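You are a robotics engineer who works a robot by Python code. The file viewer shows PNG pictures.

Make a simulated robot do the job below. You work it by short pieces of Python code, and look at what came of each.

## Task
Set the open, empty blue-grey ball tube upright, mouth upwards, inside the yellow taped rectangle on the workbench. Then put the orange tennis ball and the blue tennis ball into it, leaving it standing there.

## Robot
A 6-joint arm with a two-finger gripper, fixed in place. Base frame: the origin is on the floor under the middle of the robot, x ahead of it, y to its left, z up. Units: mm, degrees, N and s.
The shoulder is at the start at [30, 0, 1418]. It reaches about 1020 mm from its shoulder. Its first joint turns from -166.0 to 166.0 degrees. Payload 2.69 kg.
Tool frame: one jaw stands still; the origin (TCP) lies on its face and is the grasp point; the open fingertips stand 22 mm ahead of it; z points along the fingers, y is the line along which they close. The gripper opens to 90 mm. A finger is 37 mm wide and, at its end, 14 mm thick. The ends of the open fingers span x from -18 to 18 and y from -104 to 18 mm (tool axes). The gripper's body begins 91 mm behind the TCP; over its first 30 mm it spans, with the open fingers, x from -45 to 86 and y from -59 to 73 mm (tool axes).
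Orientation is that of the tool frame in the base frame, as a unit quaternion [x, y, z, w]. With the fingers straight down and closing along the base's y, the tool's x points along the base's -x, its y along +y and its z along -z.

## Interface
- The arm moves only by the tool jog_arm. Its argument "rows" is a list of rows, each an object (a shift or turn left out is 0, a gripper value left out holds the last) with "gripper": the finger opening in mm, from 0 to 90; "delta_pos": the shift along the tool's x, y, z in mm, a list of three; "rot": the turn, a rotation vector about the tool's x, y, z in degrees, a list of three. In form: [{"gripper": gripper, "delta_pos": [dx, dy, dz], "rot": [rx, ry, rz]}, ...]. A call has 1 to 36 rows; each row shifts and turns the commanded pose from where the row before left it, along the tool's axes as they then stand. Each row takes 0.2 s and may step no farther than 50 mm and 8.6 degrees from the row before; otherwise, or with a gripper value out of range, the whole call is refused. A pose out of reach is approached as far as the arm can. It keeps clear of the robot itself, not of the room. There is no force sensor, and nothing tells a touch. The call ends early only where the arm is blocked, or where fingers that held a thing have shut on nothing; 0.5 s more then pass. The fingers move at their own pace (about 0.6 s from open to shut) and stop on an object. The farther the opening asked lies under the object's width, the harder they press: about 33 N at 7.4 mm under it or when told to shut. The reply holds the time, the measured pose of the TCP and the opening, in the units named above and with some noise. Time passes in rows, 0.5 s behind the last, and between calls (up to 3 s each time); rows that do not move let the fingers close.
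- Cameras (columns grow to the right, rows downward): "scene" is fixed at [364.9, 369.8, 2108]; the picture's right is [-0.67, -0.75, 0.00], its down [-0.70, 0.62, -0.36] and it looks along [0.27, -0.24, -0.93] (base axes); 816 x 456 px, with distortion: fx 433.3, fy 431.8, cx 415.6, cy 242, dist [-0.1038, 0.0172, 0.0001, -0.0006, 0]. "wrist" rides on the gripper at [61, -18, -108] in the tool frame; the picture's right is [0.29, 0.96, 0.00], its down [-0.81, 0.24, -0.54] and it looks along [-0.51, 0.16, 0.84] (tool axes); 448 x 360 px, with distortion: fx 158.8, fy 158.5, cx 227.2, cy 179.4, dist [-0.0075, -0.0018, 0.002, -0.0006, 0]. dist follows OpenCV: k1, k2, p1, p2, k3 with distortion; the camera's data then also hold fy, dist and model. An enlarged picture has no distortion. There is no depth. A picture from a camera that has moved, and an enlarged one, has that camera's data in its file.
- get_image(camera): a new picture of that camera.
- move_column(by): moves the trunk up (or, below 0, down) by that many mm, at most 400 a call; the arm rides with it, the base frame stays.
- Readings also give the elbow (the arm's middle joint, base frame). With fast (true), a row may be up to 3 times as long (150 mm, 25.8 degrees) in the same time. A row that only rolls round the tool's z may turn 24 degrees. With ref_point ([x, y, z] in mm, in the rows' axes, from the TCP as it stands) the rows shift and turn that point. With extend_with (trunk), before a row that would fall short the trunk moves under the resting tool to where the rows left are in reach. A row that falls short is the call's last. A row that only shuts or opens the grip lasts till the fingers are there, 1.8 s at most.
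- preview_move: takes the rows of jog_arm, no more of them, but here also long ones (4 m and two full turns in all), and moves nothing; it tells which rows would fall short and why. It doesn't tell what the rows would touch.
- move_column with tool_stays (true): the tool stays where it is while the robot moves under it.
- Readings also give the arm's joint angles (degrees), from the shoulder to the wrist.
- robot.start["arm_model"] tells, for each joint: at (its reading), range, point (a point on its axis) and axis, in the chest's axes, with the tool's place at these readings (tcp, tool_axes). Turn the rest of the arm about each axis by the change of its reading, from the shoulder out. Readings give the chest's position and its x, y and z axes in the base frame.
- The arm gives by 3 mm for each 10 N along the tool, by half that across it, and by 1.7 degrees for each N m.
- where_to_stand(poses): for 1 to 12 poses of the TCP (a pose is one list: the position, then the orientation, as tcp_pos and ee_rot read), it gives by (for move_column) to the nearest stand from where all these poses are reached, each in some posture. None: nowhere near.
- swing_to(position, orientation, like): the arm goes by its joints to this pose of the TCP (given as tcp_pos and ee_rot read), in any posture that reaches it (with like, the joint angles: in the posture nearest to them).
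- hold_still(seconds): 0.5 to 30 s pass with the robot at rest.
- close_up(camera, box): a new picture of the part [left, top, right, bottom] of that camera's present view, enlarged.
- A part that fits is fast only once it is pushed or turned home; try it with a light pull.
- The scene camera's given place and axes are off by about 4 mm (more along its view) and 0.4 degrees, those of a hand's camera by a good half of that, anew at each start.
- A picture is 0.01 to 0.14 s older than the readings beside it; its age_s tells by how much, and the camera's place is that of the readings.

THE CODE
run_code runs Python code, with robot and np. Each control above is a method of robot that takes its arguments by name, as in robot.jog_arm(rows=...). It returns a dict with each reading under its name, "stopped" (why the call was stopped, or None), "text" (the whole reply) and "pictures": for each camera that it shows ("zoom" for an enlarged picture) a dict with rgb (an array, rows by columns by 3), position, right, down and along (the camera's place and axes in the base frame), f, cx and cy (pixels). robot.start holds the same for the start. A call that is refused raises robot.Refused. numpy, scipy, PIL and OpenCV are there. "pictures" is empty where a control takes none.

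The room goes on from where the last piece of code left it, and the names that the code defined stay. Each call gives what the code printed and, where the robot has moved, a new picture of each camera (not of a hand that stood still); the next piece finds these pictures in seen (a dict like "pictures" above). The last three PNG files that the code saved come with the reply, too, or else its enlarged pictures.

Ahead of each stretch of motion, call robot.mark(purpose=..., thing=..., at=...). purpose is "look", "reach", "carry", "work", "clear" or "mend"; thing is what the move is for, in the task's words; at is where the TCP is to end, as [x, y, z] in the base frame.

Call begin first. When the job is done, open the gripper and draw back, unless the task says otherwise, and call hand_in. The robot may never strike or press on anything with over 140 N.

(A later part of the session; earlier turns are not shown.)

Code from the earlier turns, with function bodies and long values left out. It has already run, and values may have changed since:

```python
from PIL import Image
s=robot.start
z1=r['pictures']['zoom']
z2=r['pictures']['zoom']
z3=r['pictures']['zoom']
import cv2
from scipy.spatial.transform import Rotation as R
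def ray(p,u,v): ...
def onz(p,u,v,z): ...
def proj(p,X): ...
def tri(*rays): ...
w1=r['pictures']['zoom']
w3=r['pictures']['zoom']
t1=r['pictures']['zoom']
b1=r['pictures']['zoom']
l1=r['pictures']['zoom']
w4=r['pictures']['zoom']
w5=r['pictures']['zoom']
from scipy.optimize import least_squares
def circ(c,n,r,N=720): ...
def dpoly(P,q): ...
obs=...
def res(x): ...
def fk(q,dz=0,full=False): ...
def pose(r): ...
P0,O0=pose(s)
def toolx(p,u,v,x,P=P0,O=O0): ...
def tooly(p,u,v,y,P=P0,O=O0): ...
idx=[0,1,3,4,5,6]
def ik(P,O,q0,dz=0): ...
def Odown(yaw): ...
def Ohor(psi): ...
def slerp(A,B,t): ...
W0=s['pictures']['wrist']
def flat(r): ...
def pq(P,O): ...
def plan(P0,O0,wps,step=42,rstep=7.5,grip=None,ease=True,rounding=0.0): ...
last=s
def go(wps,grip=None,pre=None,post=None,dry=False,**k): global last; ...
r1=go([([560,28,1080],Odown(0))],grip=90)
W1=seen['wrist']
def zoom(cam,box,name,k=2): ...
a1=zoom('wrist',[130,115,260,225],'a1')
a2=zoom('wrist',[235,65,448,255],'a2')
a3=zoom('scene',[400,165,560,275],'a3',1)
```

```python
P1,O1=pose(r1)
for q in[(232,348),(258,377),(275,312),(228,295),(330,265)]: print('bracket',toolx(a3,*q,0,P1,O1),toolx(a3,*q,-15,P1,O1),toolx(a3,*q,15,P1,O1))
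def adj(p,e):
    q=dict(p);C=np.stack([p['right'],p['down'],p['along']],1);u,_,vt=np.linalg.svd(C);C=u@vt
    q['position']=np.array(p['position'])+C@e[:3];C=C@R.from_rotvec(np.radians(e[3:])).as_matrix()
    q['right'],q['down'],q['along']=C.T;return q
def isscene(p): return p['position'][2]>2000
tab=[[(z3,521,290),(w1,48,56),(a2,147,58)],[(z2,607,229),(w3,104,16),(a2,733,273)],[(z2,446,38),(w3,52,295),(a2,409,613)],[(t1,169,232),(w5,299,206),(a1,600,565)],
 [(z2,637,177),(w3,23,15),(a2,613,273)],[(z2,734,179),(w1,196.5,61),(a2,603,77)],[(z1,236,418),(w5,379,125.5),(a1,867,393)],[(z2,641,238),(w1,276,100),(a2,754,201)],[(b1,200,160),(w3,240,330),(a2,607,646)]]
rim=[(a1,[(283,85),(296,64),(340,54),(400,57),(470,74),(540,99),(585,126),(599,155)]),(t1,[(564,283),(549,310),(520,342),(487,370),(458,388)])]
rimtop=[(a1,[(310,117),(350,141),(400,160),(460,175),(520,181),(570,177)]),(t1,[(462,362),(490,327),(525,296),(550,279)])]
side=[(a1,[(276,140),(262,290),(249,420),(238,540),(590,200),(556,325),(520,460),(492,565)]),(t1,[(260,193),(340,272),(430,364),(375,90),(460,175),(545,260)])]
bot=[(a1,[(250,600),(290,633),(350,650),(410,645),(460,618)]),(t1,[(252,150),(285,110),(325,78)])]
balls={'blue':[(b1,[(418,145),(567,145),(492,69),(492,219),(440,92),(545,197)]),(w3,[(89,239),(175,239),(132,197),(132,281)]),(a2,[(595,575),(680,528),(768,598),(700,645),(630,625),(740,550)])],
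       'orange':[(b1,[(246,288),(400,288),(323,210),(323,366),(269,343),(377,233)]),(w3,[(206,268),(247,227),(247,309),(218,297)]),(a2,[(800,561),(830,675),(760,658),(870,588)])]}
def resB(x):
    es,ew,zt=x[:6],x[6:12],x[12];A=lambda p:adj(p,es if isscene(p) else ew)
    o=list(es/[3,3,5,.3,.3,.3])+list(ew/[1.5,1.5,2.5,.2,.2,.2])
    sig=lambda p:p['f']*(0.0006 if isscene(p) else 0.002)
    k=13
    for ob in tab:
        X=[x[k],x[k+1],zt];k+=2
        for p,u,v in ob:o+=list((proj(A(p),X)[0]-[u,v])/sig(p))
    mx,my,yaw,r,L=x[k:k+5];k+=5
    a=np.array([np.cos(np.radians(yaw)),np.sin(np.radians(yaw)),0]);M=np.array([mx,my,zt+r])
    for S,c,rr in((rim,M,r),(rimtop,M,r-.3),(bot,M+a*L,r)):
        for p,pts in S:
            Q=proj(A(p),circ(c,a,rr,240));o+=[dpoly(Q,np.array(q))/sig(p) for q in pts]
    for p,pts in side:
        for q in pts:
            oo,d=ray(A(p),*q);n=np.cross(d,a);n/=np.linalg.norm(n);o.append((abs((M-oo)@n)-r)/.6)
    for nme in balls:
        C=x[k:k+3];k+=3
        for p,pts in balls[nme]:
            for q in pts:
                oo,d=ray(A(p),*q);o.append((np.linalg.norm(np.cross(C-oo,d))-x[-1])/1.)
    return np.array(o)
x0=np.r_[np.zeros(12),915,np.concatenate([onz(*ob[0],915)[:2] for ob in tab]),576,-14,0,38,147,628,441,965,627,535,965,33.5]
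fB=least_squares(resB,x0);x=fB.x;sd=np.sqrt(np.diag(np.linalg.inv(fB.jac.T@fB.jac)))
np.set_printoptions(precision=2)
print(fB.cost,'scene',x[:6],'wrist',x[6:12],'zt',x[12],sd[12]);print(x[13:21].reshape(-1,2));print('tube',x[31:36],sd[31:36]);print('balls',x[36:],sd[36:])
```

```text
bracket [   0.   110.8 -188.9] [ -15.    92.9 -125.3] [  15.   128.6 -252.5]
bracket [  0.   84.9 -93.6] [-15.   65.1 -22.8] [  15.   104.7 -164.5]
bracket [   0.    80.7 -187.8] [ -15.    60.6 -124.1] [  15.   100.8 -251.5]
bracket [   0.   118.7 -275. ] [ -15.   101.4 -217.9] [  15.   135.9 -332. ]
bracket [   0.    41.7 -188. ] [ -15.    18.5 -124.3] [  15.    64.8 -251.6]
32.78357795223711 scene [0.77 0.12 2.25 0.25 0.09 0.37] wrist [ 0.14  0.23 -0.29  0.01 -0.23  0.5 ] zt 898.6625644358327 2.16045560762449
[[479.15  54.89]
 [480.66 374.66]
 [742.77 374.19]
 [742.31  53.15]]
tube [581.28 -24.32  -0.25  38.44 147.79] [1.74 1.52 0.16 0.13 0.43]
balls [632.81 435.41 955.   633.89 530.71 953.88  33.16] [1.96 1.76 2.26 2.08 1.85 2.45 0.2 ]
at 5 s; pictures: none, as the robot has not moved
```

```python
rr=fB.fun;print(rr[:12]);print(rr[12:12+54].reshape(9,6));print(rr[66:])
print(W1['position'],W1['right'],W1['along'],O1.T@(W1['position']-P1),O0.T@(W0['position']-P0))
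for ob in tab: print(tri(ray(*ob[0]),ray(*ob[2])),tri(ray(*ob[1]),ray(*ob[2])))
```

```text
[ 0.26  0.04  0.45  0.84  0.29  1.23  0.1   0.15 -0.12  0.06 -1.17  2.49]
[[-0.78 -0.38 -0.81 -1.12  0.26 -0.  ]
 [-1.37  0.92 -0.87 -1.17 -0.96 -0.65]
 [-0.68 -0.04 -0.67 -0.08 -0.09 -0.9 ]
 [-0.24  0.82  0.14  0.24 -0.82  0.12]
 [ 0.71  0.06  0.29 -0.14  0.15  0.65]
 [ 0.57 -0.57  0.84 -0.28  0.24  0.26]
 [ 0.42 -0.21  0.36 -0.08  0.19  0.26]
 [-0.12 -0.19  0.07 -0.39  0.05  0.03]
 [ 0.66 -0.28 -0.18  0.75  0.92  0.99]]
[ 0.06  0.13  0.64  0.93  0.03  0.65  1.18  0.62  0.14  1.22  1.27  0.51
  0.26  0.33  0.91  0.83  0.72  0.08  0.27  0.34  1.45  0.86  0.52  0.13
  0.56  0.31  0.64  1.95  0.7   0.12  0.15  0.37  0.07  0.13 -0.27  0.54
  0.5   0.78  1.04  0.03 -1.4  -1.2  -0.24 -0.98 -1.71  0.16  0.46  0.38
  0.15  0.65  1.    0.47  0.74  0.21  0.31 -0.4  -0.84 -0.56 -0.25 -0.71
 -0.44  0.44  0.18  0.46  0.55 -0.89 -1.21  0.46  0.36  0.03  0.3  -0.5
 -0.04 -1.01 -0.48]
[ 498.9    5.3 1190.7] [-0.29  0.96 -0.  ] [ 0.51  0.15 -0.85] [  61.32  -19.1  -107.88] [  60.12  -19.6  -108.78]
(array([477.63,  55.95, 886.32]), [0.5, 0.5]) (array([481.7 ,  55.58, 898.8 ]), [3.2, 3.2])
(array([476.78, 378.21, 895.17]), [0.5, 0.5]) (array([480.2 , 376.67, 897.98]), [3.0, 3.0])
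(array([740.35, 379.57, 895.89]), [1.6, 1.6]) (array([743.12, 379.13, 896.98]), [1.5, 1.5])
(array([741.99,  56.96, 896.31]), [1.6, 1.6]) (array([746.04,  55.93, 895.97]), [1.8, 1.8])
(array([494.93, 322.31, 892.7 ]), [0.0, 0.0]) (array([497.49, 318.02, 898.17]), [2.7, 2.7])
(array([427.35, 249.44, 891.67]), [0.2, 0.2]) (array([431.33, 244.52, 899.26]), [2.6, 2.6])
(array([646.52, 123.89, 891.84]), [1.7, 1.7]) (array([648.34, 121.96, 897.  ]), [2.4, 2.4])
(array([447.28, 358.31, 893.39]), [0.1, 0.1]) (array([450.67, 354.16, 898.25]), [2.7, 2.7])
(array([730.57, 554.52, 893.68]), [0.6, 0.6]) (array([731.01, 550.86, 896.58]), [1.6, 1.6])
at 5 s; pictures: none, as the robot has not moved
```

```python
ES,EW=x[:6].copy(),x[6:12].copy();ZT=898.3
robot.mark(purpose='reach',thing='blue-grey ball tube',at=[621,19,939])
r2=go([([608,19,1005],Odown(0)),([621,19,939],Odown(0))],step=32)
a4=zoom('wrist',[70,60,290,280],'a4')
```

```text
7 rows; None
time: 6.7
tcp_pos: [621.5, 18.7, 938.3]
ee_rot: [0.0, 1.0, 0.0, 0.001]
gripper_width: 90.1
joint angles: [-1.8, 72.0, 0.0, 84.1, -0.1, 23.5, 1.9]
elbow: [427.2, 10.7, 1506.1]
joints allow a turn about the tool's z of: [170.0, -170.0]
trunk travel left (down, up): [-487.0, 53.0]
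chest position: [6.2, 0.1, 1417.2]
chest axes: [[1.0, 0.0, -0.0041], [0.0, 1.0, -0.0001], [0.0041, 0.0001, 1.0]]
at 7 s; pictures: scene, wrist, a4.png
```

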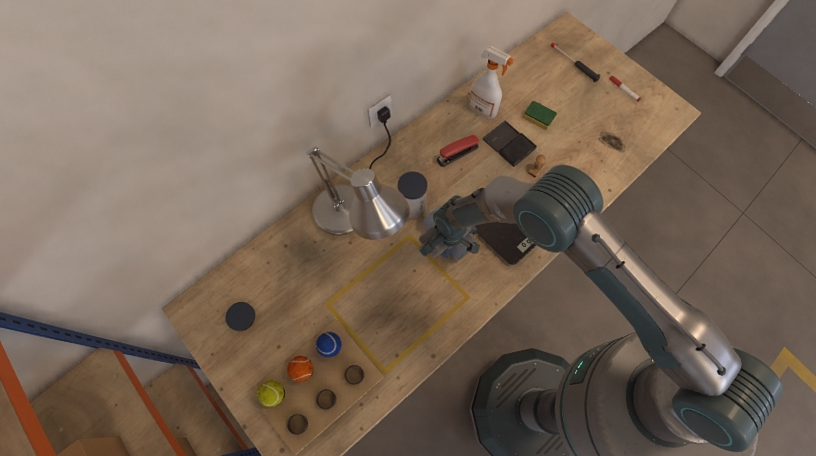

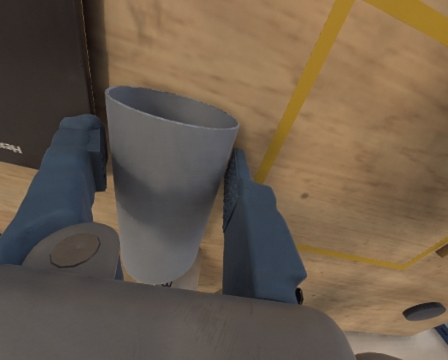

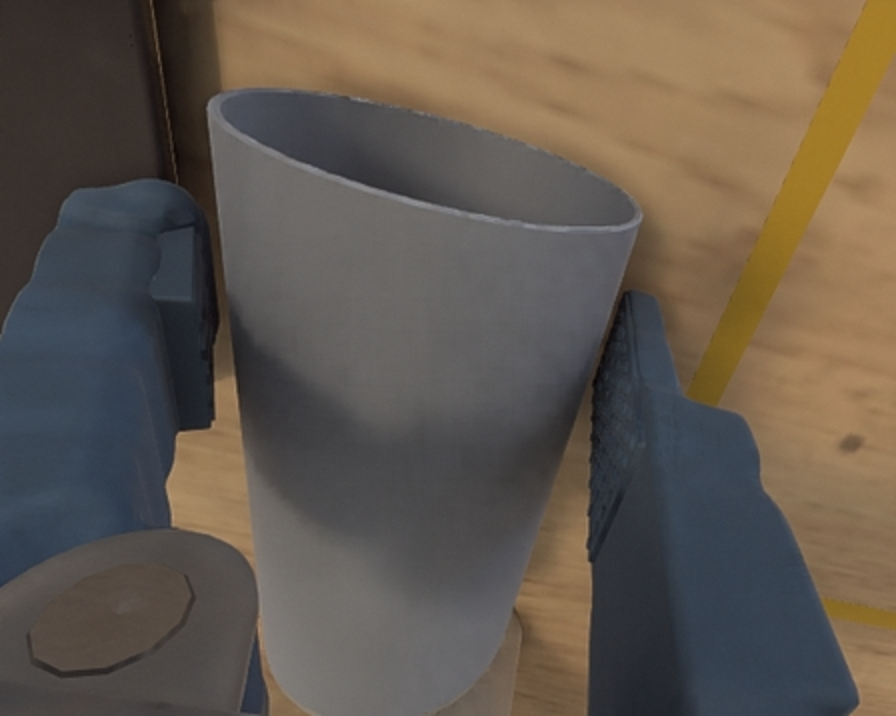

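```python
def totool(p,P,O):
    q=dict(p);q['position']=O.T@(np.array(p['position'])-P)
    for k in('right','down','along'):q[k]=O.T@np.array(p[k])
    return q
def fit_tube(p,rimpts,sidepts,M0,a0,r=38.44,botpts=()):
    a0=np.array(a0,float);e1=np.cross(a0,[.1,1,.2]);e1/=np.linalg.norm(e1);e2=np.cross(a0,e1)
    def un(x):
        a=a0+x[3]*e1+x[4]*e2;return x[:3],a/np.linalg.norm(a)
    def f(x):
        M,a=un(x);Q=proj(p,circ(M,a,r,360));o=[dpoly(Q,np.array(q))*np.linalg.norm(M-p['position'])/p['f'] for q in rimpts]
        for q in sidepts:
            oo,d=ray(p,*q);n=np.cross(d,a);n/=np.linalg.norm(n);o.append(abs((M-oo)@n)-r)
        return o
    g=least_squares(f,[*M0,0,0]);return *un(g.x),np.sqrt(np.mean(g.fun**2))
P2,O2=pose(r2)
rp=[(208,106),(220,92),(260,87),(330,93),(400,107),(480,130),(560,159),(615,186),(642,215),(260,148),(330,180),(420,207),(510,224),(590,232)]
sp=[(213,160),(225,290),(240,420),(250,520),(630,255),(588,380),(555,480),(522,578)]
for e in(np.zeros(6),EW):
    M,a,rms=fit_tube(adj(a4,e),rp,sp,[581,-24,937],[1,0,0]);print(M,a*100,rms,O2.T@(M-P2))
```

```text
[582.58 -23.82 938.53] [100.     0.     0.11] 0.15634083031158943 [ 38.92 -42.52  -0.31]
[582.29 -23.76 938.86] [100.    -0.95   0.06] 0.1563420658926207 [ 39.21 -42.46  -0.64]
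at 7 s; pictures: none, as the robot has not moved
```

```python
robot.mark(purpose='reach',thing='blue-grey ball tube',at=[621,15,939])
last=r3=robot.jog_arm(rows=[{'delta_pos':[0,-3.5,-0.7],'gripper':85},{'gripper':71},{}]);print(last['text'])
a5=zoom('wrist',[70,60,290,280],'a5')
```

```text
time: 8.6
tcp_pos: [621.4, 16.1, 939.3]
ee_rot: [-0.001, 1.0, -0.001, 0.001]
gripper_width: 75.6
joint angles: [-1.5, 71.8, 0.0, 84.2, -0.2, 23.5, 1.7]
elbow: [429.3, 8.5, 1505.0]
joints allow a turn about the tool's z of: [170.0, -170.0]
trunk travel left (down, up): [-487.0, 53.0]
chest position: [5.8, -0.1, 1417.2]
chest axes: [[1.0, 0.0, -0.0038], [0.0, 1.0, 0.0], [0.0038, 0.0, 1.0]]
at 9 s; pictures: scene, wrist, a5.png
```

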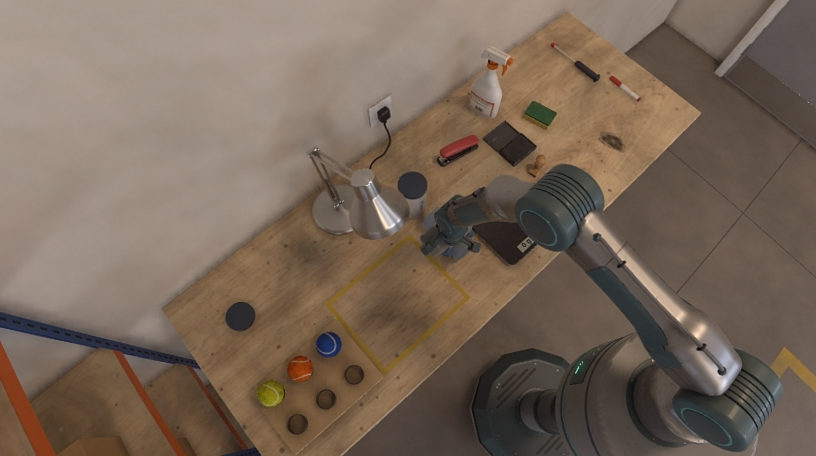

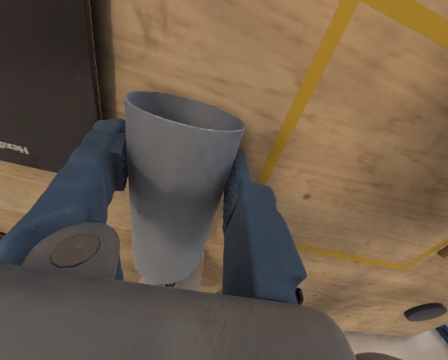

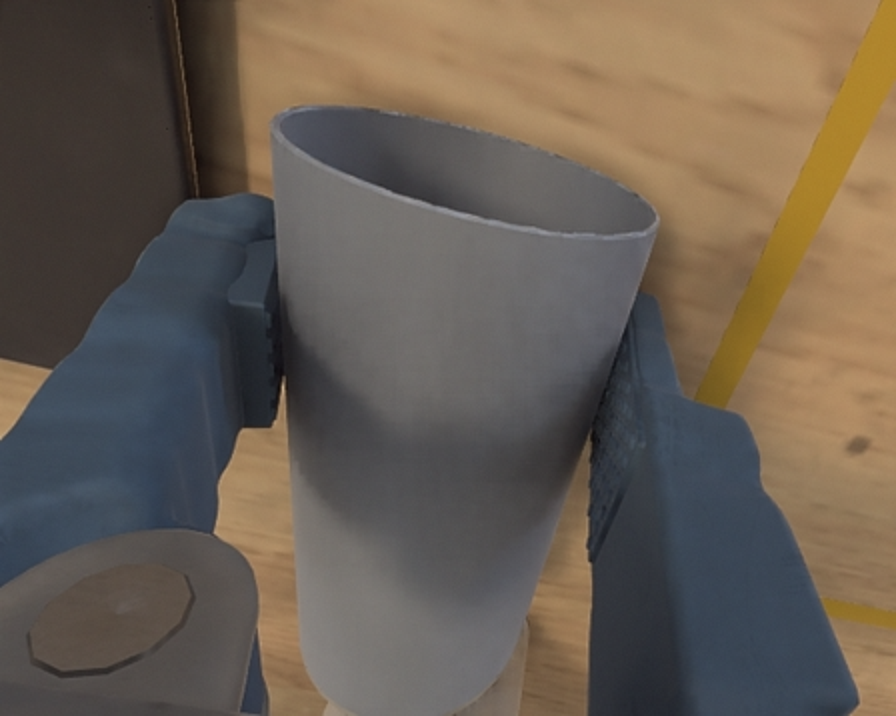

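```python
ZT=899.7
obs=[(adj(w4,EW),obs[0][1]),(adj(l1,ES),obs[1][1])]
fl=least_squares(res,[717,164,1235,.3,0,69]);print(fl.x);LC=fl.x[:3];LN=np.array([fl.x[3],fl.x[4],1]);LN/=np.linalg.norm(LN)
lamp=np.vstack([circ(LC+LN*h,LN,r_,40) for h,r_ in[(0,71),(30,60),(60,45),(90,32),(140,30)]])
cc=onz(adj(z1,ES),228,180,ZT);can=np.vstack([circ([cc[0],cc[1],ZT+h],[0,0,1],41,30) for h in range(0,161,20)]);print(cc)
def box(a,b,n=4): return np.array(np.meshgrid(*[np.linspace(a[i],b[i],n) for i in range(3)])).reshape(3,-1).T
hand=np.vstack([box([-45,-59,-150],[86,73,-91]),box([-20,40,-200],[20,112,-110],3),box([-55,-55,-290],[55,55,-150]),box([40,-45,-160],[100,10,-95],3)])
fing=np.vstack([box([-18,0,-90],[18,18,22],3),box([-18,-104,-20],[18,-80,22],3)])
tubeT=np.vstack([circ([h,-38.5,0],[1,0,0],38.5,24) for h in np.linspace(-111,39,6)])
from scipy.spatial.distance import cdist
def check(PP,OO,parts,obst,q0):
    q=q0
    for P,O in zip(PP,OO):
        q,c,k=ik(P,O,q);J=fk(q,full=True)[2];fore=np.linspace(J[4],J[5],8)
        out=[]
        for n,pt in parts.items():
            X=P+pt@O.T;out.append(f"{n}: z{X[:,2].min()-ZT:.0f} "+' '.join(f"{m}{cdist(X,o).min():.0f}" for m,o in obst.items()))
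        print(P.round(),q.round()[idx],k,c,'|',' | '.join(out),'| fore-lamp %.0f'%(cdist(fore,lamp).min()-60))
TC=np.array([562,282.])
Oh=Ohor(85);Ph=np.r_[TC,ZT+111]+38.5*Oh[:,1];print(Ph)
wps=[([612,22,985],slerp(Odown(0),Oh,0.03)),([595,130,1055],slerp(Odown(0),Oh,.5)),(Ph+[0,0,22],Oh)]
PP,OO=go(wps,dry=True,rstep=7)
check(PP,OO,{'hand':hand,'tube':tubeT},{'lamp':lamp,'can':can},last['joint angles'])
```

```text
[ 721.56  157.5  1231.29    0.3     0.01   69.23]
[803.53 -12.43 899.7 ]
[ 600.35  278.64 1010.7 ]
20 every row is in reach
[621.  16. 939.] [-2. 73. 83. -0. 25.  2.] True 0.0 | hand: z130 lamp30 can92 | tube: z1 lamp269 can30 | fore-lamp 58
[616.  19. 965.] [-1. 69. 85.  2. 26.  0.] True 0.0 | hand: z154 lamp34 can101 | tube: z24 lamp248 can35 | fore-lamp 53
[611.  25. 991.] [-1. 67. 86.  8. 31. -2.] True 0.0 | hand: z176 lamp35 can105 | tube: z44 lamp230 can41 | fore-lamp 49
[ 607.   33. 1006.] [ 0. 66. 85. 14. 37. -4.] True 0.0 | hand: z182 lamp34 can107 | tube: z48 lamp226 can46 | fore-lamp 51
[ 604.   44. 1019.] [ 1. 66. 83. 19. 42. -4.] True 0.0 | hand: z186 lamp17 can110 | tube: z51 lamp221 can52 | fore-lamp 54
[ 601.   56. 1030.] [ 1. 66. 82. 24. 48. -4.] True 0.0 | hand: z188 lamp5 can113 | tube: z53 lamp215 can58 | fore-lamp 57
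[ 599.   70. 1038.] [ 2. 67. 80. 28. 53. -3.] True 0.0 | hand: z188 lamp5 can116 | tube: z53 lamp207 can66 | fore-lamp 60
[ 597.   84. 1045.] [ 2. 68. 79. 32. 57. -1.] True 0.0 | hand: z185 lamp11 can117 | tube: z51 lamp198 can75 | fore-lamp 63
[ 596.   99. 1051.] [ 3. 69. 77. 37. 61.  0.] True 0.0 | hand: z181 lamp15 can114 | tube: z48 lamp190 can87 | fore-lamp 65
[ 595.  114. 1054.] [ 3. 70. 76. 41. 65.  2.] True 0.0 | hand: z174 lamp18 can109 | tube: z45 lamp184 can99 | fore-lamp 67
[ 595.  128. 1055.] [ 3. 72. 75. 46. 68.  4.] True 0.0 | hand: z166 lamp18 can102 | tube: z40 lamp180 can112 | fore-lamp 71
[ 595.  143. 1055.] [ 3. 74. 74. 51. 70.  5.] True 0.0 | hand: z157 lamp23 can93 | tube: z36 lamp178 can127 | fore-lamp 76
[ 595.  158. 1055.] [ 3. 75. 74. 56. 73.  7.] True 0.0 | hand: z148 lamp32 can86 | tube: z32 lamp176 can143 | fore-lamp 80
[ 595.  173. 1054.] [ 3. 77. 73. 61. 75.  8.] True 0.0 | hand: z140 lamp36 can75 | tube: z29 lamp175 can161 | fore-lamp 84
[ 595.  189. 1053.] [ 2. 79. 73. 66. 77. 10.] True 0.0 | hand: z132 lamp43 can69 | tube: z27 lamp175 can181 | fore-lamp 87
[ 596.  205. 1052.] [ 2. 81. 74. 72. 79. 11.] True 0.0 | hand: z123 lamp53 can66 | tube: z25 lamp176 can202 | fore-lamp 91
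[ 596.  222. 1049.] [ 1. 83. 74. 78. 81. 12.] True 0.0 | hand: z115 lamp67 can62 | tube: z24 lamp178 can224 | fore-lamp 94
[ 597.  239. 1045.] [-0. 85. 74. 84. 83. 13.] True 0.0 | hand: z107 lamp84 can62 | tube: z24 lamp182 can247 | fore-lamp 98
[ 598.  257. 1040.] [-2. 87. 74. 91. 85. 15.] True 0.0 | hand: z94 lamp103 can75 | tube: z23 lamp187 can271 | fore-lamp 101
[ 600.  271. 1036.] [-4. 89. 74. 96. 87. 16.] True 0.0 | hand: z83 lamp120 can88 | tube: z22 lamp194 can291 | fore-lamp 104
[ 600.  279. 1033.] [-4. 90. 74. 99. 87. 16.] True 0.0 | hand: z78 lamp129 can96 | tube: z22 lamp197 can301 | fore-lamp 105
at 9 s; pictures: scene, wrist
```

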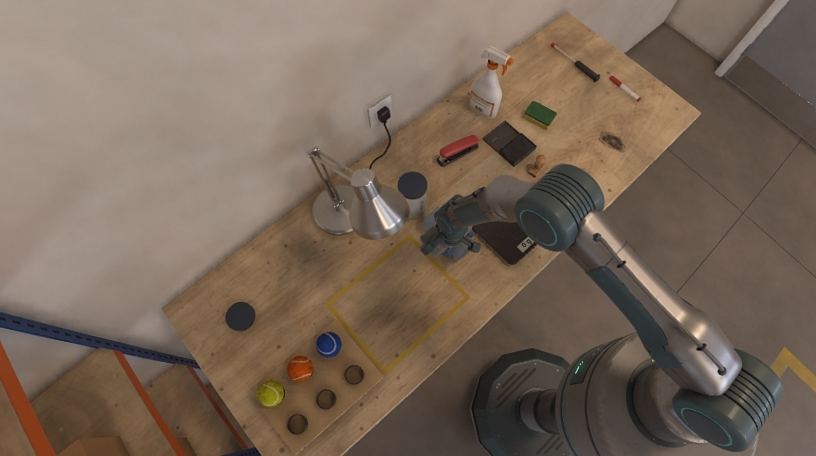

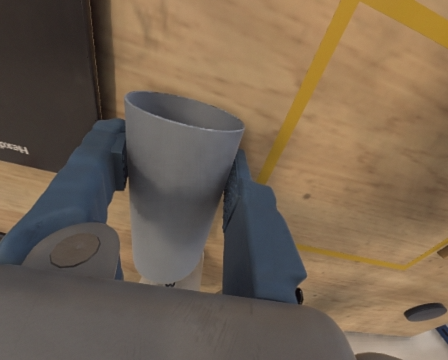

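```python
wps=[([596,17,980],slerp(Odown(0),Oh,0.04)),([545,105,1050],slerp(Odown(0),Oh,.52)),(Ph+[0,0,22],Oh)]
rows,PP,OO=plan(*pose(last),wps,rstep=7)
check(PP,OO,{'hand':hand,'tube':tubeT},{'lamp':lamp,'can':can},last['joint angles'])
print(robot.preview_move(rows=rows)['text'])
```

```text
[621.  16. 939.] [-2. 73. 83. -0. 25.  2.] True 0.0 | hand: z130 lamp30 can92 | tube: z1 lamp269 can30 | fore-lamp 58
[608.  16. 961.] [-1. 69. 87.  3. 25. -0.] True 0.0 | hand: z150 lamp38 can109 | tube: z20 lamp254 can44 | fore-lamp 61
[592.  18. 985.] [ 0. 66. 89.  9. 29. -4.] True 0.0 | hand: z169 lamp53 can121 | tube: z36 lamp243 can60 | fore-lamp 67
[582.  21. 999.] [ 1. 65. 90. 16. 34. -7.] True 0.0 | hand: z175 lamp50 can129 | tube: z41 lamp243 can70 | fore-lamp 75
[ 573.   28. 1012.] [ 3. 64. 89. 21. 39. -8.] True 0.0 | hand: z178 lamp40 can133 | tube: z43 lamp242 can81 | fore-lamp 84
[ 566.   37. 1023.] [ 4. 64. 89. 25. 44. -8.] True 0.0 | hand: z180 lamp37 can137 | tube: z45 lamp240 can92 | fore-lamp 92
[ 559.   47. 1032.] [ 4. 64. 89. 30. 48. -8.] True 0.0 | hand: z180 lamp40 can141 | tube: z45 lamp237 can103 | fore-lamp 98
[ 553.   59. 1039.] [ 5. 65. 88. 34. 53. -7.] True 0.0 | hand: z178 lamp45 can140 | tube: z44 lamp233 can115 | fore-lamp 104
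[ 549.   72. 1044.] [ 6. 66. 87. 38. 57. -6.] True 0.0 | hand: z174 lamp50 can136 | tube: z42 lamp228 can126 | fore-lamp 108
[ 547.   86. 1048.] [ 6. 67. 87. 42. 60. -5.] True 0.0 | hand: z168 lamp53 can131 | tube: z39 lamp222 can137 | fore-lamp 113
[ 545.   99. 1050.] [ 6. 69. 86. 47. 64. -4.] True 0.0 | hand: z160 lamp55 can125 | tube: z35 lamp217 can149 | fore-lamp 118
[ 545.  113. 1050.] [ 6. 70. 85. 51. 67. -2.] True 0.0 | hand: z152 lamp61 can119 | tube: z30 lamp212 can161 | fore-lamp 124
[ 547.  128. 1050.] [ 6. 72. 84. 56. 70. -1.] True 0.0 | hand: z143 lamp68 can114 | tube: z27 lamp208 can173 | fore-lamp 127
[ 550.  145. 1050.] [ 6. 74. 83. 60. 73.  1.] True 0.0 | hand: z135 lamp77 can106 | tube: z24 lamp203 can187 | fore-lamp 128
[ 554.  163. 1049.] [ 5. 77. 82. 66. 76.  3.] True 0.0 | hand: z127 lamp78 can100 | tube: z22 lamp199 can201 | fore-lamp 126
[ 560.  183. 1048.] [ 4. 79. 81. 71. 78.  5.] True 0.0 | hand: z119 lamp78 can85 | tube: z21 lamp195 can217 | fore-lamp 125
[ 568.  204. 1046.] [ 3. 81. 80. 77. 81.  7.] True 0.0 | hand: z112 lamp83 can74 | tube: z21 lamp193 can234 | fore-lamp 120
[ 576.  226. 1043.] [ 1. 84. 79. 84. 83. 10.] True 0.0 | hand: z104 lamp92 can73 | tube: z21 lamp192 can254 | fore-lamp 115
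[ 586.  250. 1039.] [-1. 86. 77. 90. 85. 12.] True 0.0 | hand: z92 lamp106 can81 | tube: z21 lamp193 can274 | fore-lamp 110
[ 596.  269. 1035.] [-3. 89. 75. 96. 87. 15.] True 0.0 | hand: z83 lamp121 can90 | tube: z22 lamp196 can292 | fore-lamp 106
[ 600.  279. 1033.] [-4. 90. 74. 99. 87. 16.] True 0.0 | hand: z78 lamp129 can96 | tube: z22 lamp197 can301 | fore-lamp 105
every row is in reach
at 9 s; pictures: scene, wrist
```

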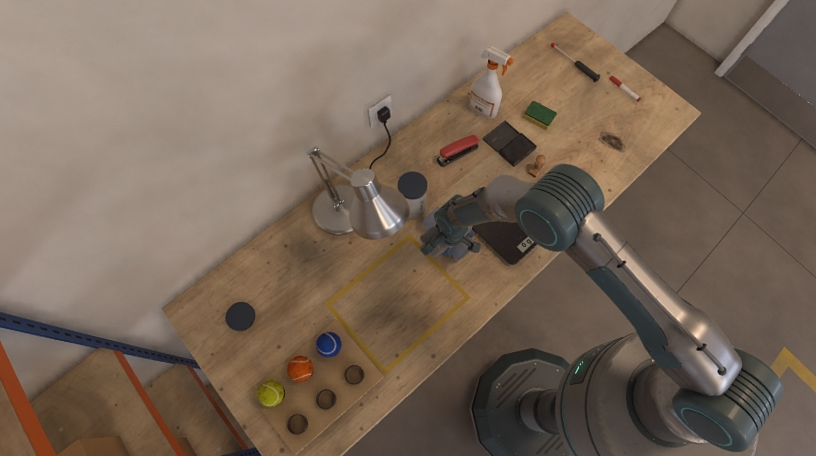

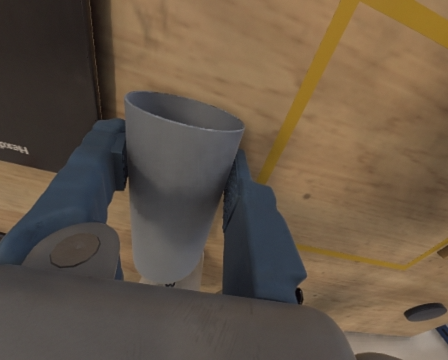

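```python
robot.mark(purpose='carry',thing='blue-grey ball tube',at=Ph.round(1).tolist())
r4=go(wps,rstep=7,grip=70)
a6=zoom('wrist',[70,70,290,295],'a6')
a7=zoom('scene',[330,250,480,380],'a7',1)
```

```text
20 rows; None
time: 13.1
tcp_pos: [600.1, 277.9, 1032.6]
ee_rot: [0.52, 0.477, 0.524, -0.476]
gripper_width: 74.8
joint angles: [-4.3, 89.2, 0.0, 74.9, 99.0, 87.6, 15.2]
elbow: [434.9, 32.1, 1385.7]
joints allow a turn about the tool's z of: [150.0, -180.0]
trunk travel left (down, up): [-487.0, 53.0]
chest position: [6.0, 0.5, 1417.2]
chest axes: [[1.0, 0.0, -0.0039], [0.0, 1.0, -0.0004], [0.0039, 0.0004, 1.0]]
at 13 s; pictures: scene, wrist, a6.png, a7.png
```

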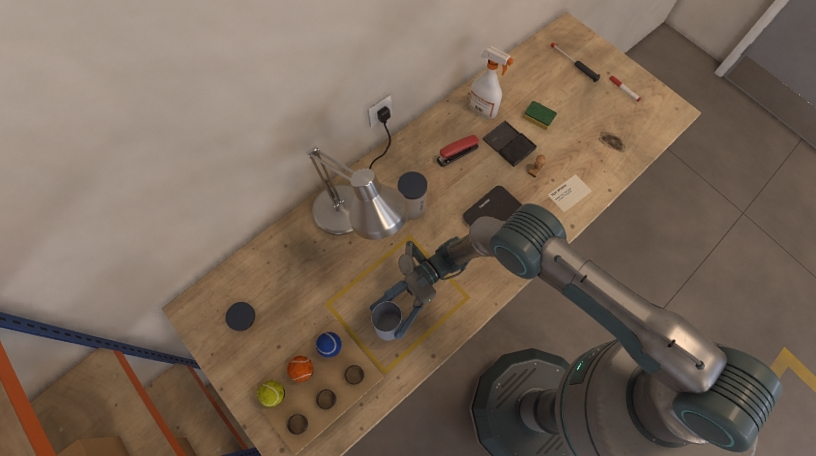

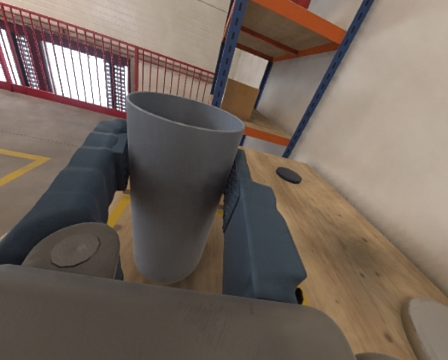

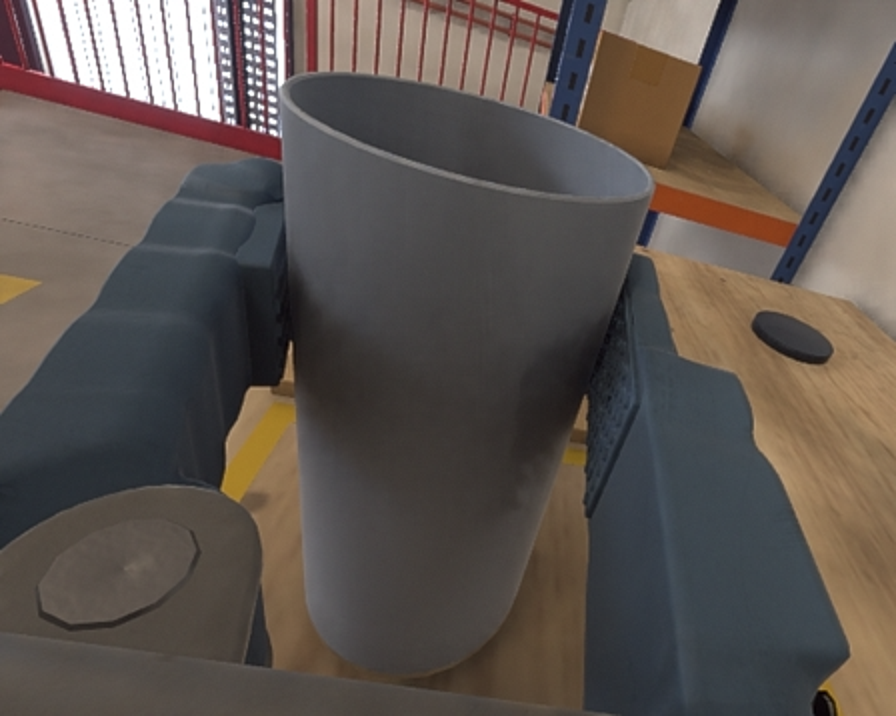

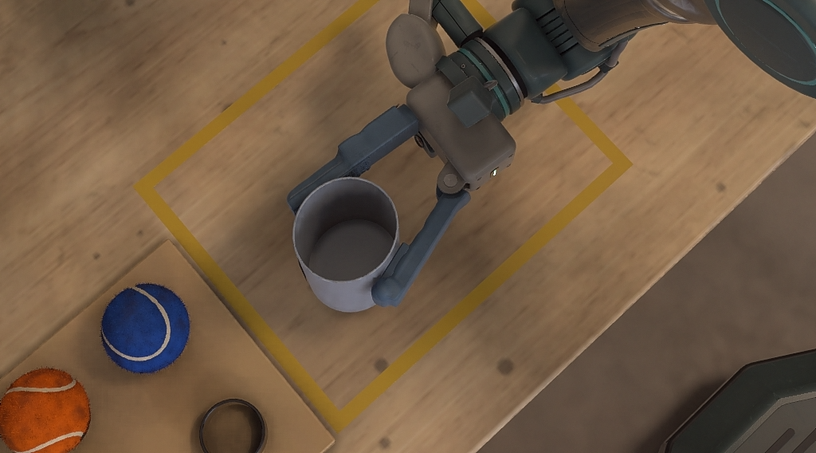

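```python
P4,O4=pose(r4)
rp=[(280,90),(292,76),(330,71),(400,76),(470,92),(550,117),(610,146),(645,171),(654,188),(320,131),(380,158),(460,181),(540,197),(610,204)]
sp=[(282,130),(297,420),(302,520),(305,585),(643,225),(585,405),(555,485),(520,585)]
for e in(np.zeros(6),EW):
    p=adj(a6,e);M,a,rms=fit_tube(p,rp,sp,[562,282,1071],[0,0,1]);print(M,a*100,rms,O4.T@(M-P4),100*O4.T@a)
    for q in[(320,638),(355,665),(410,677),(460,664),(500,626)]:
        Ls=np.arange(140,160,.25);d=[dpoly(proj(p,circ(M-a*L,a,38.44,240)),np.array(q)) for L in Ls];print(Ls[np.argmin(d)],end=' ')
    print()
a8=zoom('scene',[365,230,475,345],'a8',2)
for q in[(388,40),(410,14),(405,85),(405,105),(470,186),(515,150),(291,207),(288,198),(380,304),(400,300),(374,290),(450,181)]: print(q,toolx(adj(a7,ES),*q,15,P4,O4))
```

```text
[ 564.23  288.87 1070.09] [-1.6  -1.79 99.97] 0.44189968562885806 [ 37.64 -36.54   7.78] [99.98 -0.95 -1.6 ]
159.75 159.75 159.75 159.75 159.75 
[ 564.25  288.53 1070.32] [-0.66 -1.92 99.98] 0.4418862060606652 [ 37.88 -36.48   7.45] [99.99  0.   -1.65]
159.75 159.75 159.75 159.75 159.75 
(388, 40) [  15.     67.16 -108.61]
(410, 14) [  15.     73.95 -134.2 ]
(405, 85) [ 15.    31.05 -97.96]
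(405, 105) [ 15.    18.62 -88.82]
(470, 186) [ 15.   -58.77 -90.52]
(515, 150) [  15.    -57.21 -133.15]
(291, 207) [15.    6.47 22.33]
(288, 198) [15.   13.18 20.32]
(380, 304) [ 15.   -88.02  11.5 ]
(400, 300) [ 15.   -94.23  -1.45]
(374, 290) [ 15.   -77.55   9.15]
(450, 181) [ 15.   -47.11 -81.11]
at 13 s; pictures: a8.png
```

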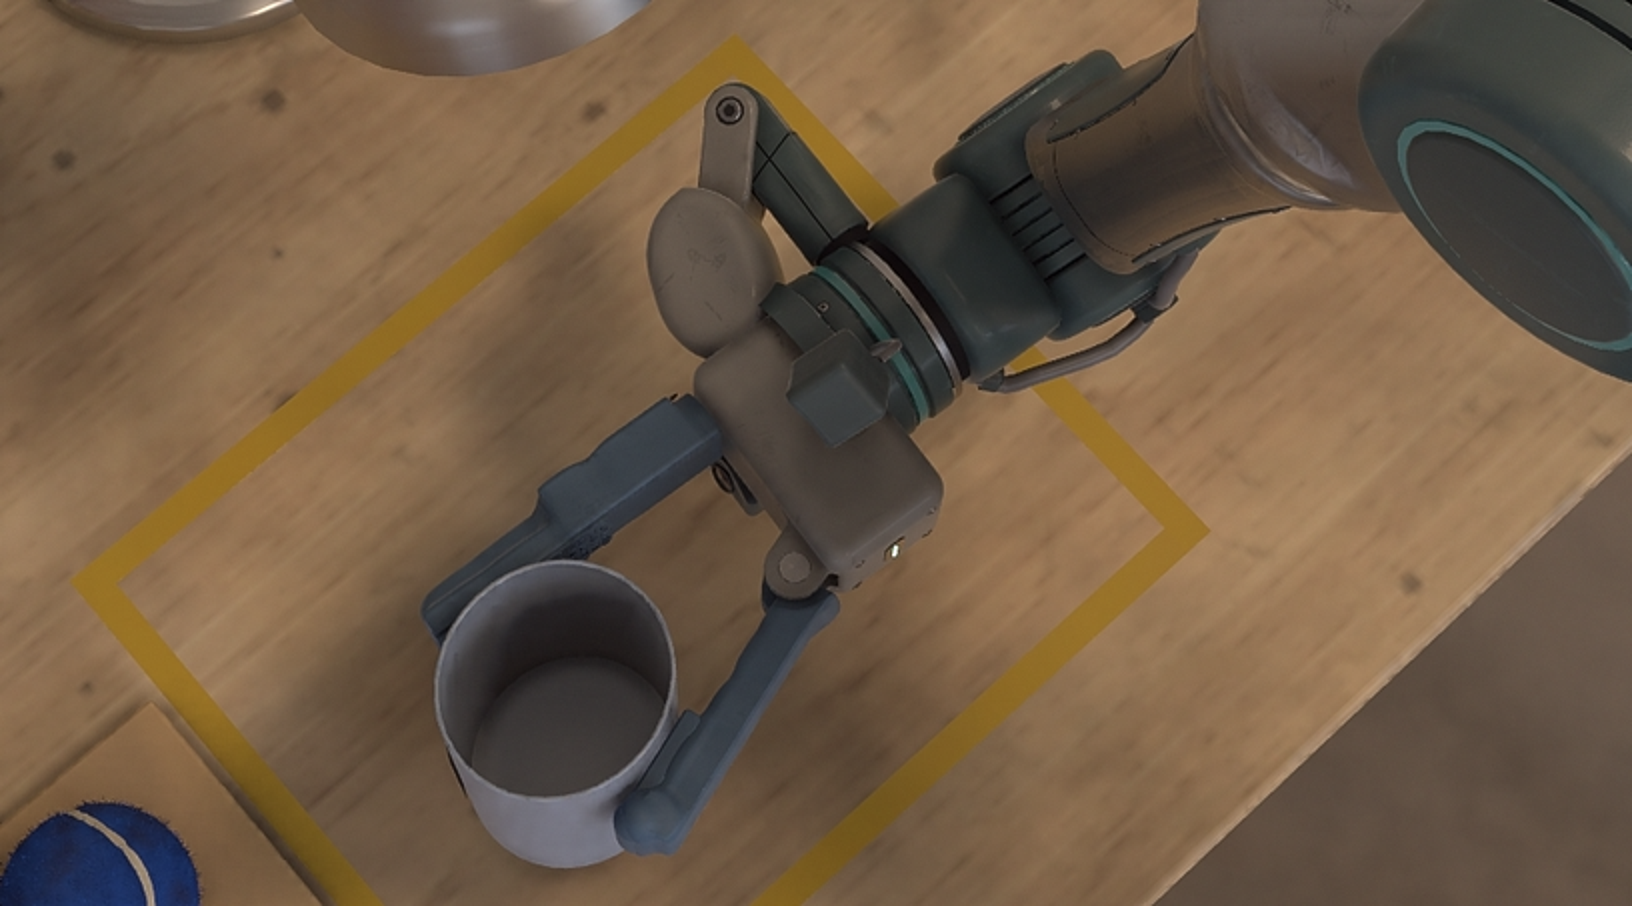

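```python
def draw(p,curves,name,pts=()):
    im=np.ascontiguousarray(p['rgb'].copy())
    for C,col in curves:
        Q=proj(p,C)
        for q in Q[::3]:
            if np.all(np.abs(q)<5000): cv2.circle(im,(int(round(q[0])),int(round(q[1]))),1,col,-1)
    for q in pts: cv2.drawMarker(im,tuple(map(int,q)),(255,255,0),cv2.MARKER_CROSS,7)
    Image.fromarray(im).save(name+'.png')
draw(adj(a6,EW),[(circ(M,a,38.44,240),(255,0,0)),(circ(M-148*a,a,38.44,240),(0,255,0))],'o1',rp+sp)
draw(adj(a8,ES),[(circ(M,a,38.44,120),(255,0,0)),(circ(M-148*a,a,38.44,120),(0,255,0))],'o2')
P3,O3=pose(r3)
rp5=[(270,124),(282,110),(325,104),(390,111),(470,128),(550,153),(615,180),(650,203),(660,221),(310,162),(370,190),(450,215),(540,234),(610,239)]
sp5=[(273,180),(291,450),(297,560),(302,650),(650,262),(585,455),(560,530),(532,612)]
M5,a5_,rms=fit_tube(adj(a5,EW),rp5,sp5,[581,-22,937],[1,0,0]);print(M5,a5_*100,rms,O3.T@(M5-P3))
draw(adj(a5,EW),[(circ(M5,a5_,38.44,240),(255,0,0)),(circ(M5+148*a5_,a5_,38.44,240),(0,255,0))],'o3',rp5+sp5)
```

```text
[583.89 -20.51 934.95] [99.99  0.8  -0.69] 0.31067873326264583 [ 37.6  -36.53   4.35]
at 13 s; pictures: o1.png, o2.png, o3.png
```

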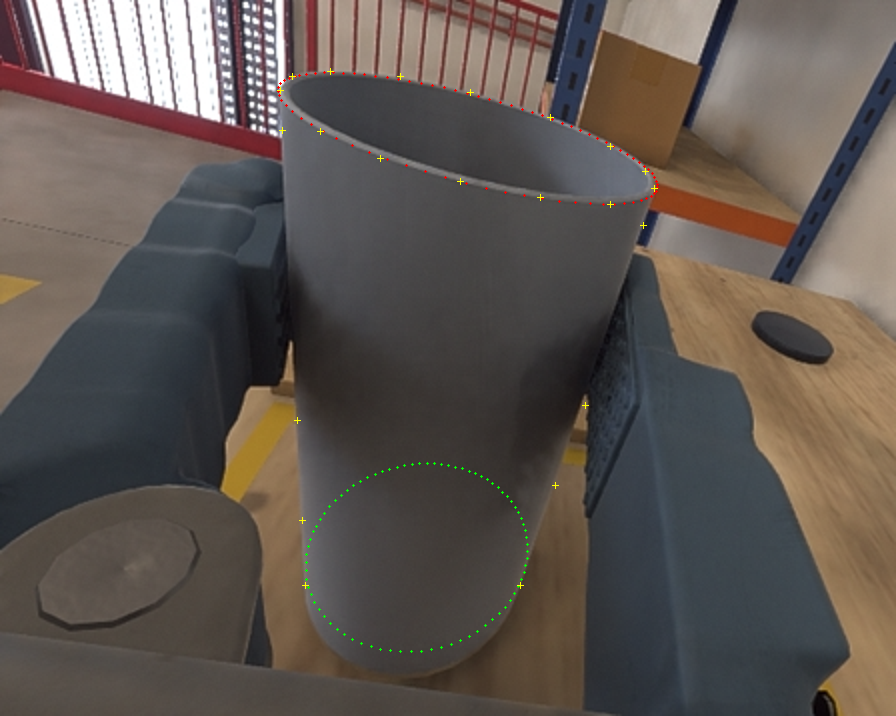

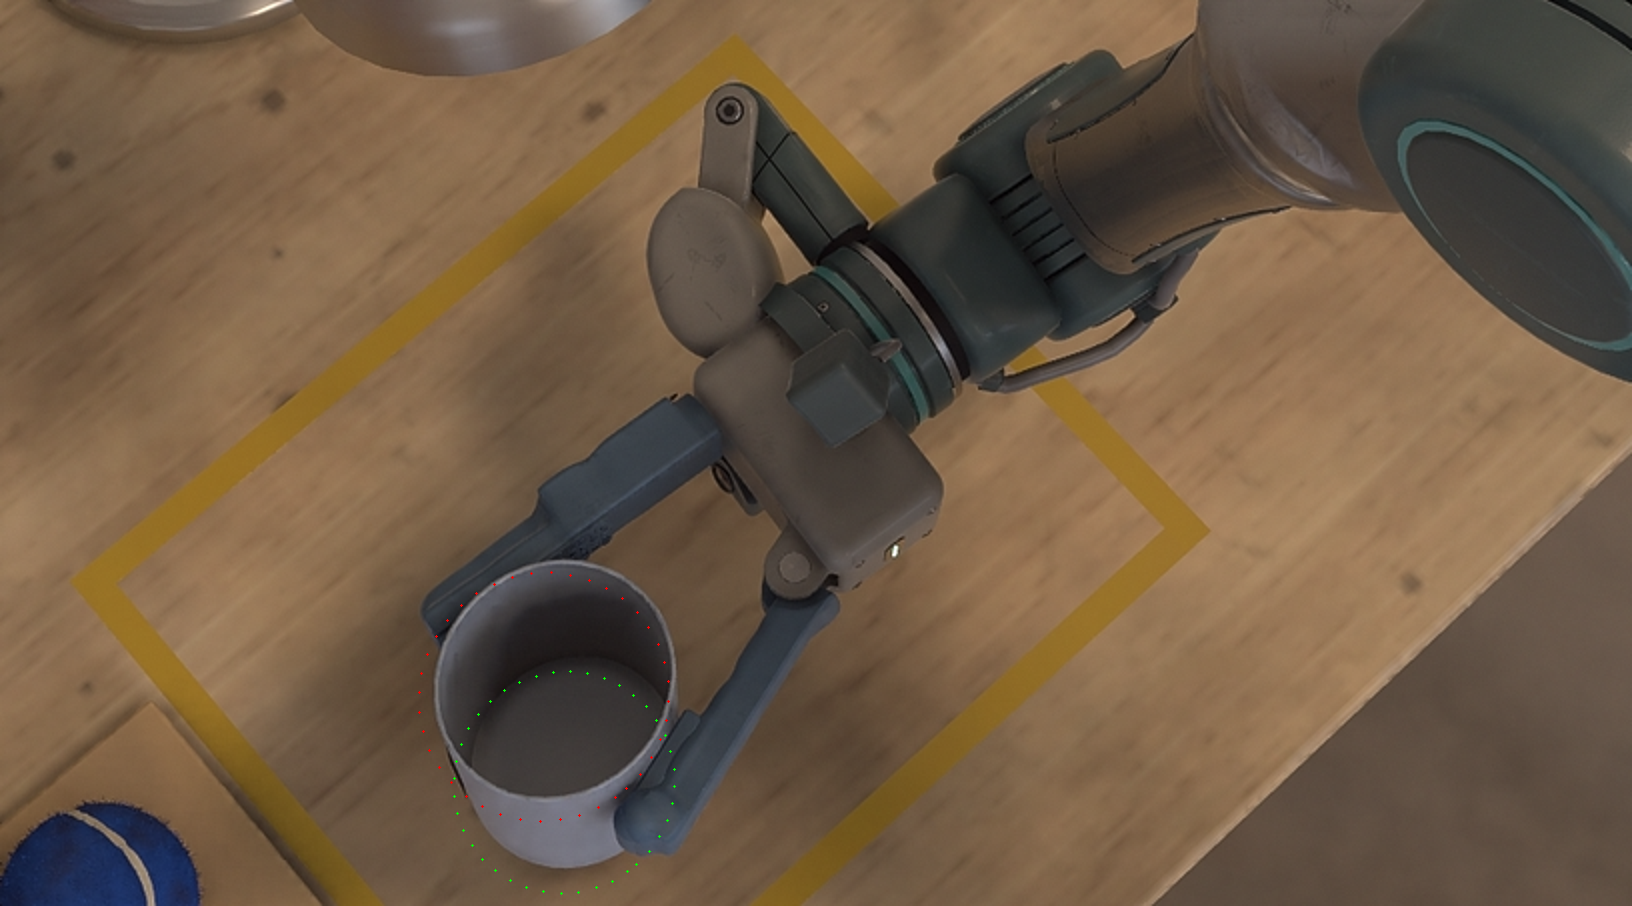

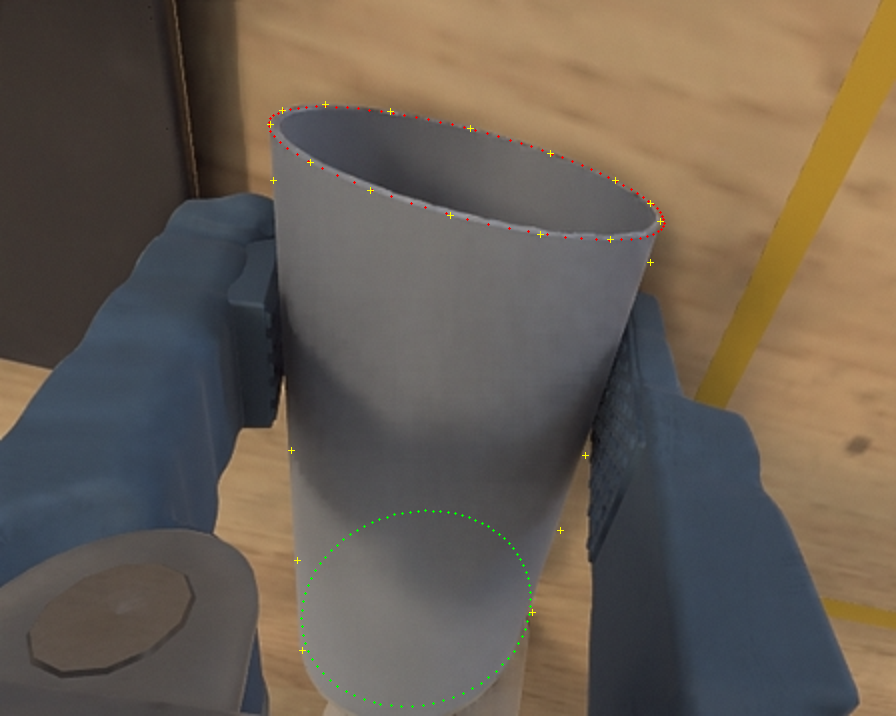

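```python
pw=totool(adj(a6,EW),P4,O4);ps=totool(adj(a8,ES),P4,O4)
srim=[(435,690),(445,635),(480,588),(520,566),(560,560),(610,571),(650,602),(672,645),(676,690),(660,738),(620,778),(575,795),(530,798),(485,782),(450,745)]
sbot=[(490,835),(520,858),(560,867),(600,862)]
wbot=[(308,605),(320,638),(355,665),(410,677),(460,664),(500,626),(520,585)]
def oval(c,ry,rz,th=np.radians(-12)):
    t=np.linspace(0,2*np.pi,300);u=np.array([0,np.cos(th),-np.sin(th)]);v=np.array([0,np.sin(th),np.cos(th)])
    return np.array(c)+np.outer(ry*np.cos(t),u)+np.outer(rz*np.sin(t),v)
def f(x):
    top=oval(x[:3],x[3],x[4]);bo=oval(x[5:8],x[10],x[10]);off=np.array([0,x[8],x[9]]);o=[]
    for p,C,pts,of in[(pw,top,rp,0),(pw,bo,wbot,0),(ps,top,srim,off),(ps,bo,sbot,off)]:
        Q=proj(p,C+of);o+=[dpoly(Q,np.array(q))/1.5 for q in pts]
    return o+[x[8]/2,x[9]/2,(x[10]-38.2)/.2]
g=least_squares(f,[39,-37.5,2,37.5,38.5,-109,-37.5,2,0,0,38.2]);print(g.x,g.cost)
print(O4)
```

```text
[  38.75  -36.28    2.74   36.48   38.03 -113.69  -34.63    3.74    1.91
   -1.08   37.68] 48.143879050542296
[[-0.01  1.    0.09]
 [-0.   -0.09  1.  ]
 [ 1.    0.    0.  ]]
at 13 s; pictures: none, as the robot has not moved
```

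```python
rp4=[(208,106),(220,92),(260,87),(330,93),(400,107),(480,130),(560,159),(615,186),(642,215),(260,148),(330,180),(420,207),(510,224),(590,232)]
sp4=[(213,160),(225,290),(240,420),(250,520),(630,255),(588,380),(555,480),(522,578)]
rim.append((a4,rp4));side.append((a4,sp4));bot.append((a4,[(275,685),(300,712),(440,712),(480,680),(505,635)]))
tab[6].append((a4,850,443))
fB=least_squares(resB,fB.x);x=fB.x
print(fB.cost,'scene',x[:6],'wrist',x[6:12],'zt',x[12]);print('tube',x[31:36]);print('balls',x[36:])
ES,EW=x[:6].copy(),x[6:12].copy()
Mx=np.array([x[31],x[32],x[12]+x[34]]);ax=np.array([1,np.radians(x[33]),0])
draw(adj(a4,EW),[(circ(Mx,ax,x[34],240),(255,0,0)),(circ(Mx+x[35]*ax,ax,x[34],240),(0,255,0))],'o1')
draw(adj(t1,ES),[(circ(Mx,ax,x[34],120),(255,0,0)),(circ(Mx+x[35]*ax,ax,x[34],120),(0,255,0))],'o2')
```

```text
125.8000798368341 scene [ 1.05 -0.44  0.98  0.33  0.07  0.62] wrist [ 0.27  0.06 -2.15 -0.33 -0.33  0.78] zt 902.7465884518715
tube [581.33 -23.65  -0.76  38.34 148.83]
balls [635.04 434.84 958.65 636.51 529.83 957.88  33.1 ]
at 13 s; pictures: o1.png, o2.png
```

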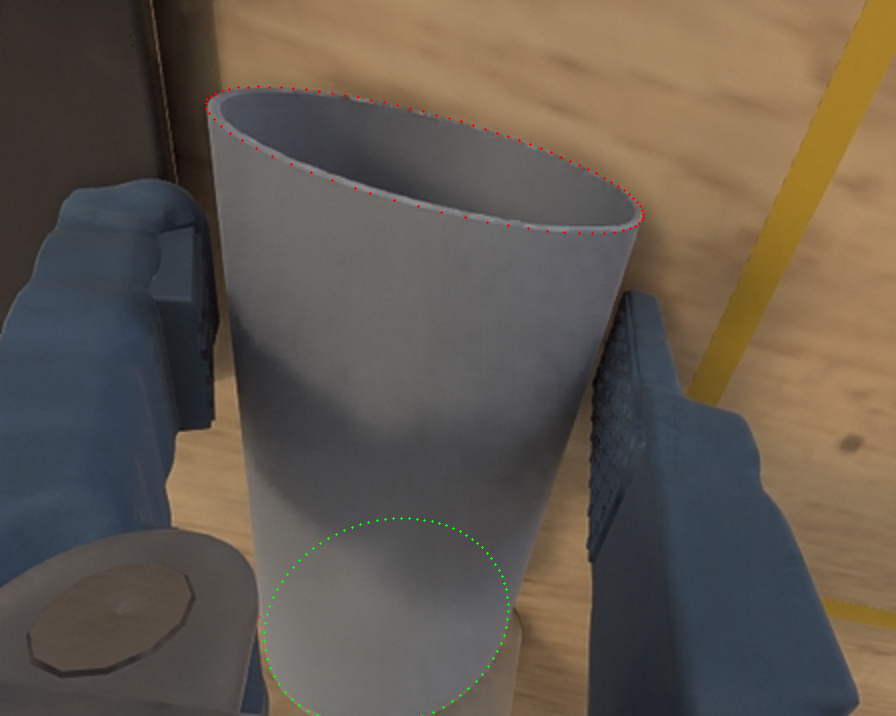

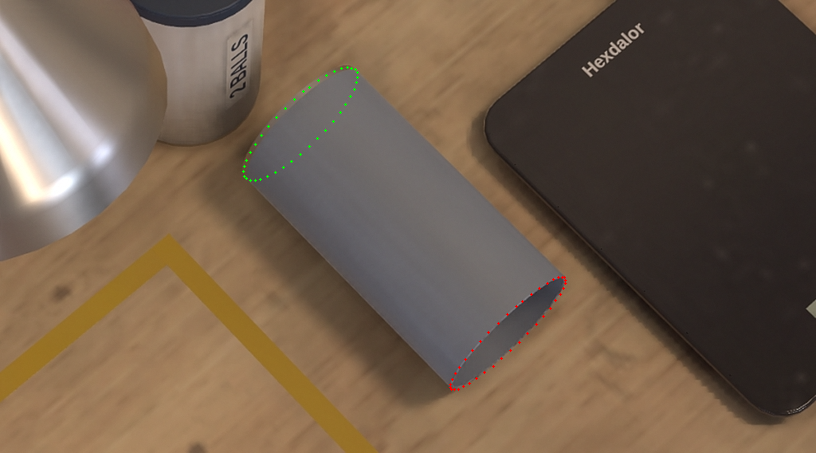

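```python
robot.mark(purpose='carry',thing='blue-grey ball tube',at=[600,278,1011])
d=O4.T@np.array([0,0,-1.])
last=r5=robot.jog_arm(rows=[{'delta_pos':(d*k).tolist()} for k in(9,7,4,1.8)]);print(last['text'])
a9=zoom('wrist',[70,70,290,295],'a9')
a10=zoom('scene',[365,230,475,345],'a10',1)
```

```text
time: 14.0
tcp_pos: [600.7, 279.0, 1011.6]
ee_rot: [0.52, 0.478, 0.523, -0.477]
gripper_width: 74.8
joint angles: [-4.3, 92.3, 0.0, 71.4, 99.1, 87.5, 15.6]
elbow: [429.8, 32.2, 1361.9]
joints allow a turn about the tool's z of: [150.0, -180.0]
trunk travel left (down, up): [-487.0, 53.0]
chest position: [6.0, 0.6, 1417.2]
chest axes: [[1.0, 0.0, -0.004], [0.0, 1.0, -0.0005], [0.004, 0.0005, 1.0]]
at 14 s; pictures: scene, wrist, a9.png, a10.png
```

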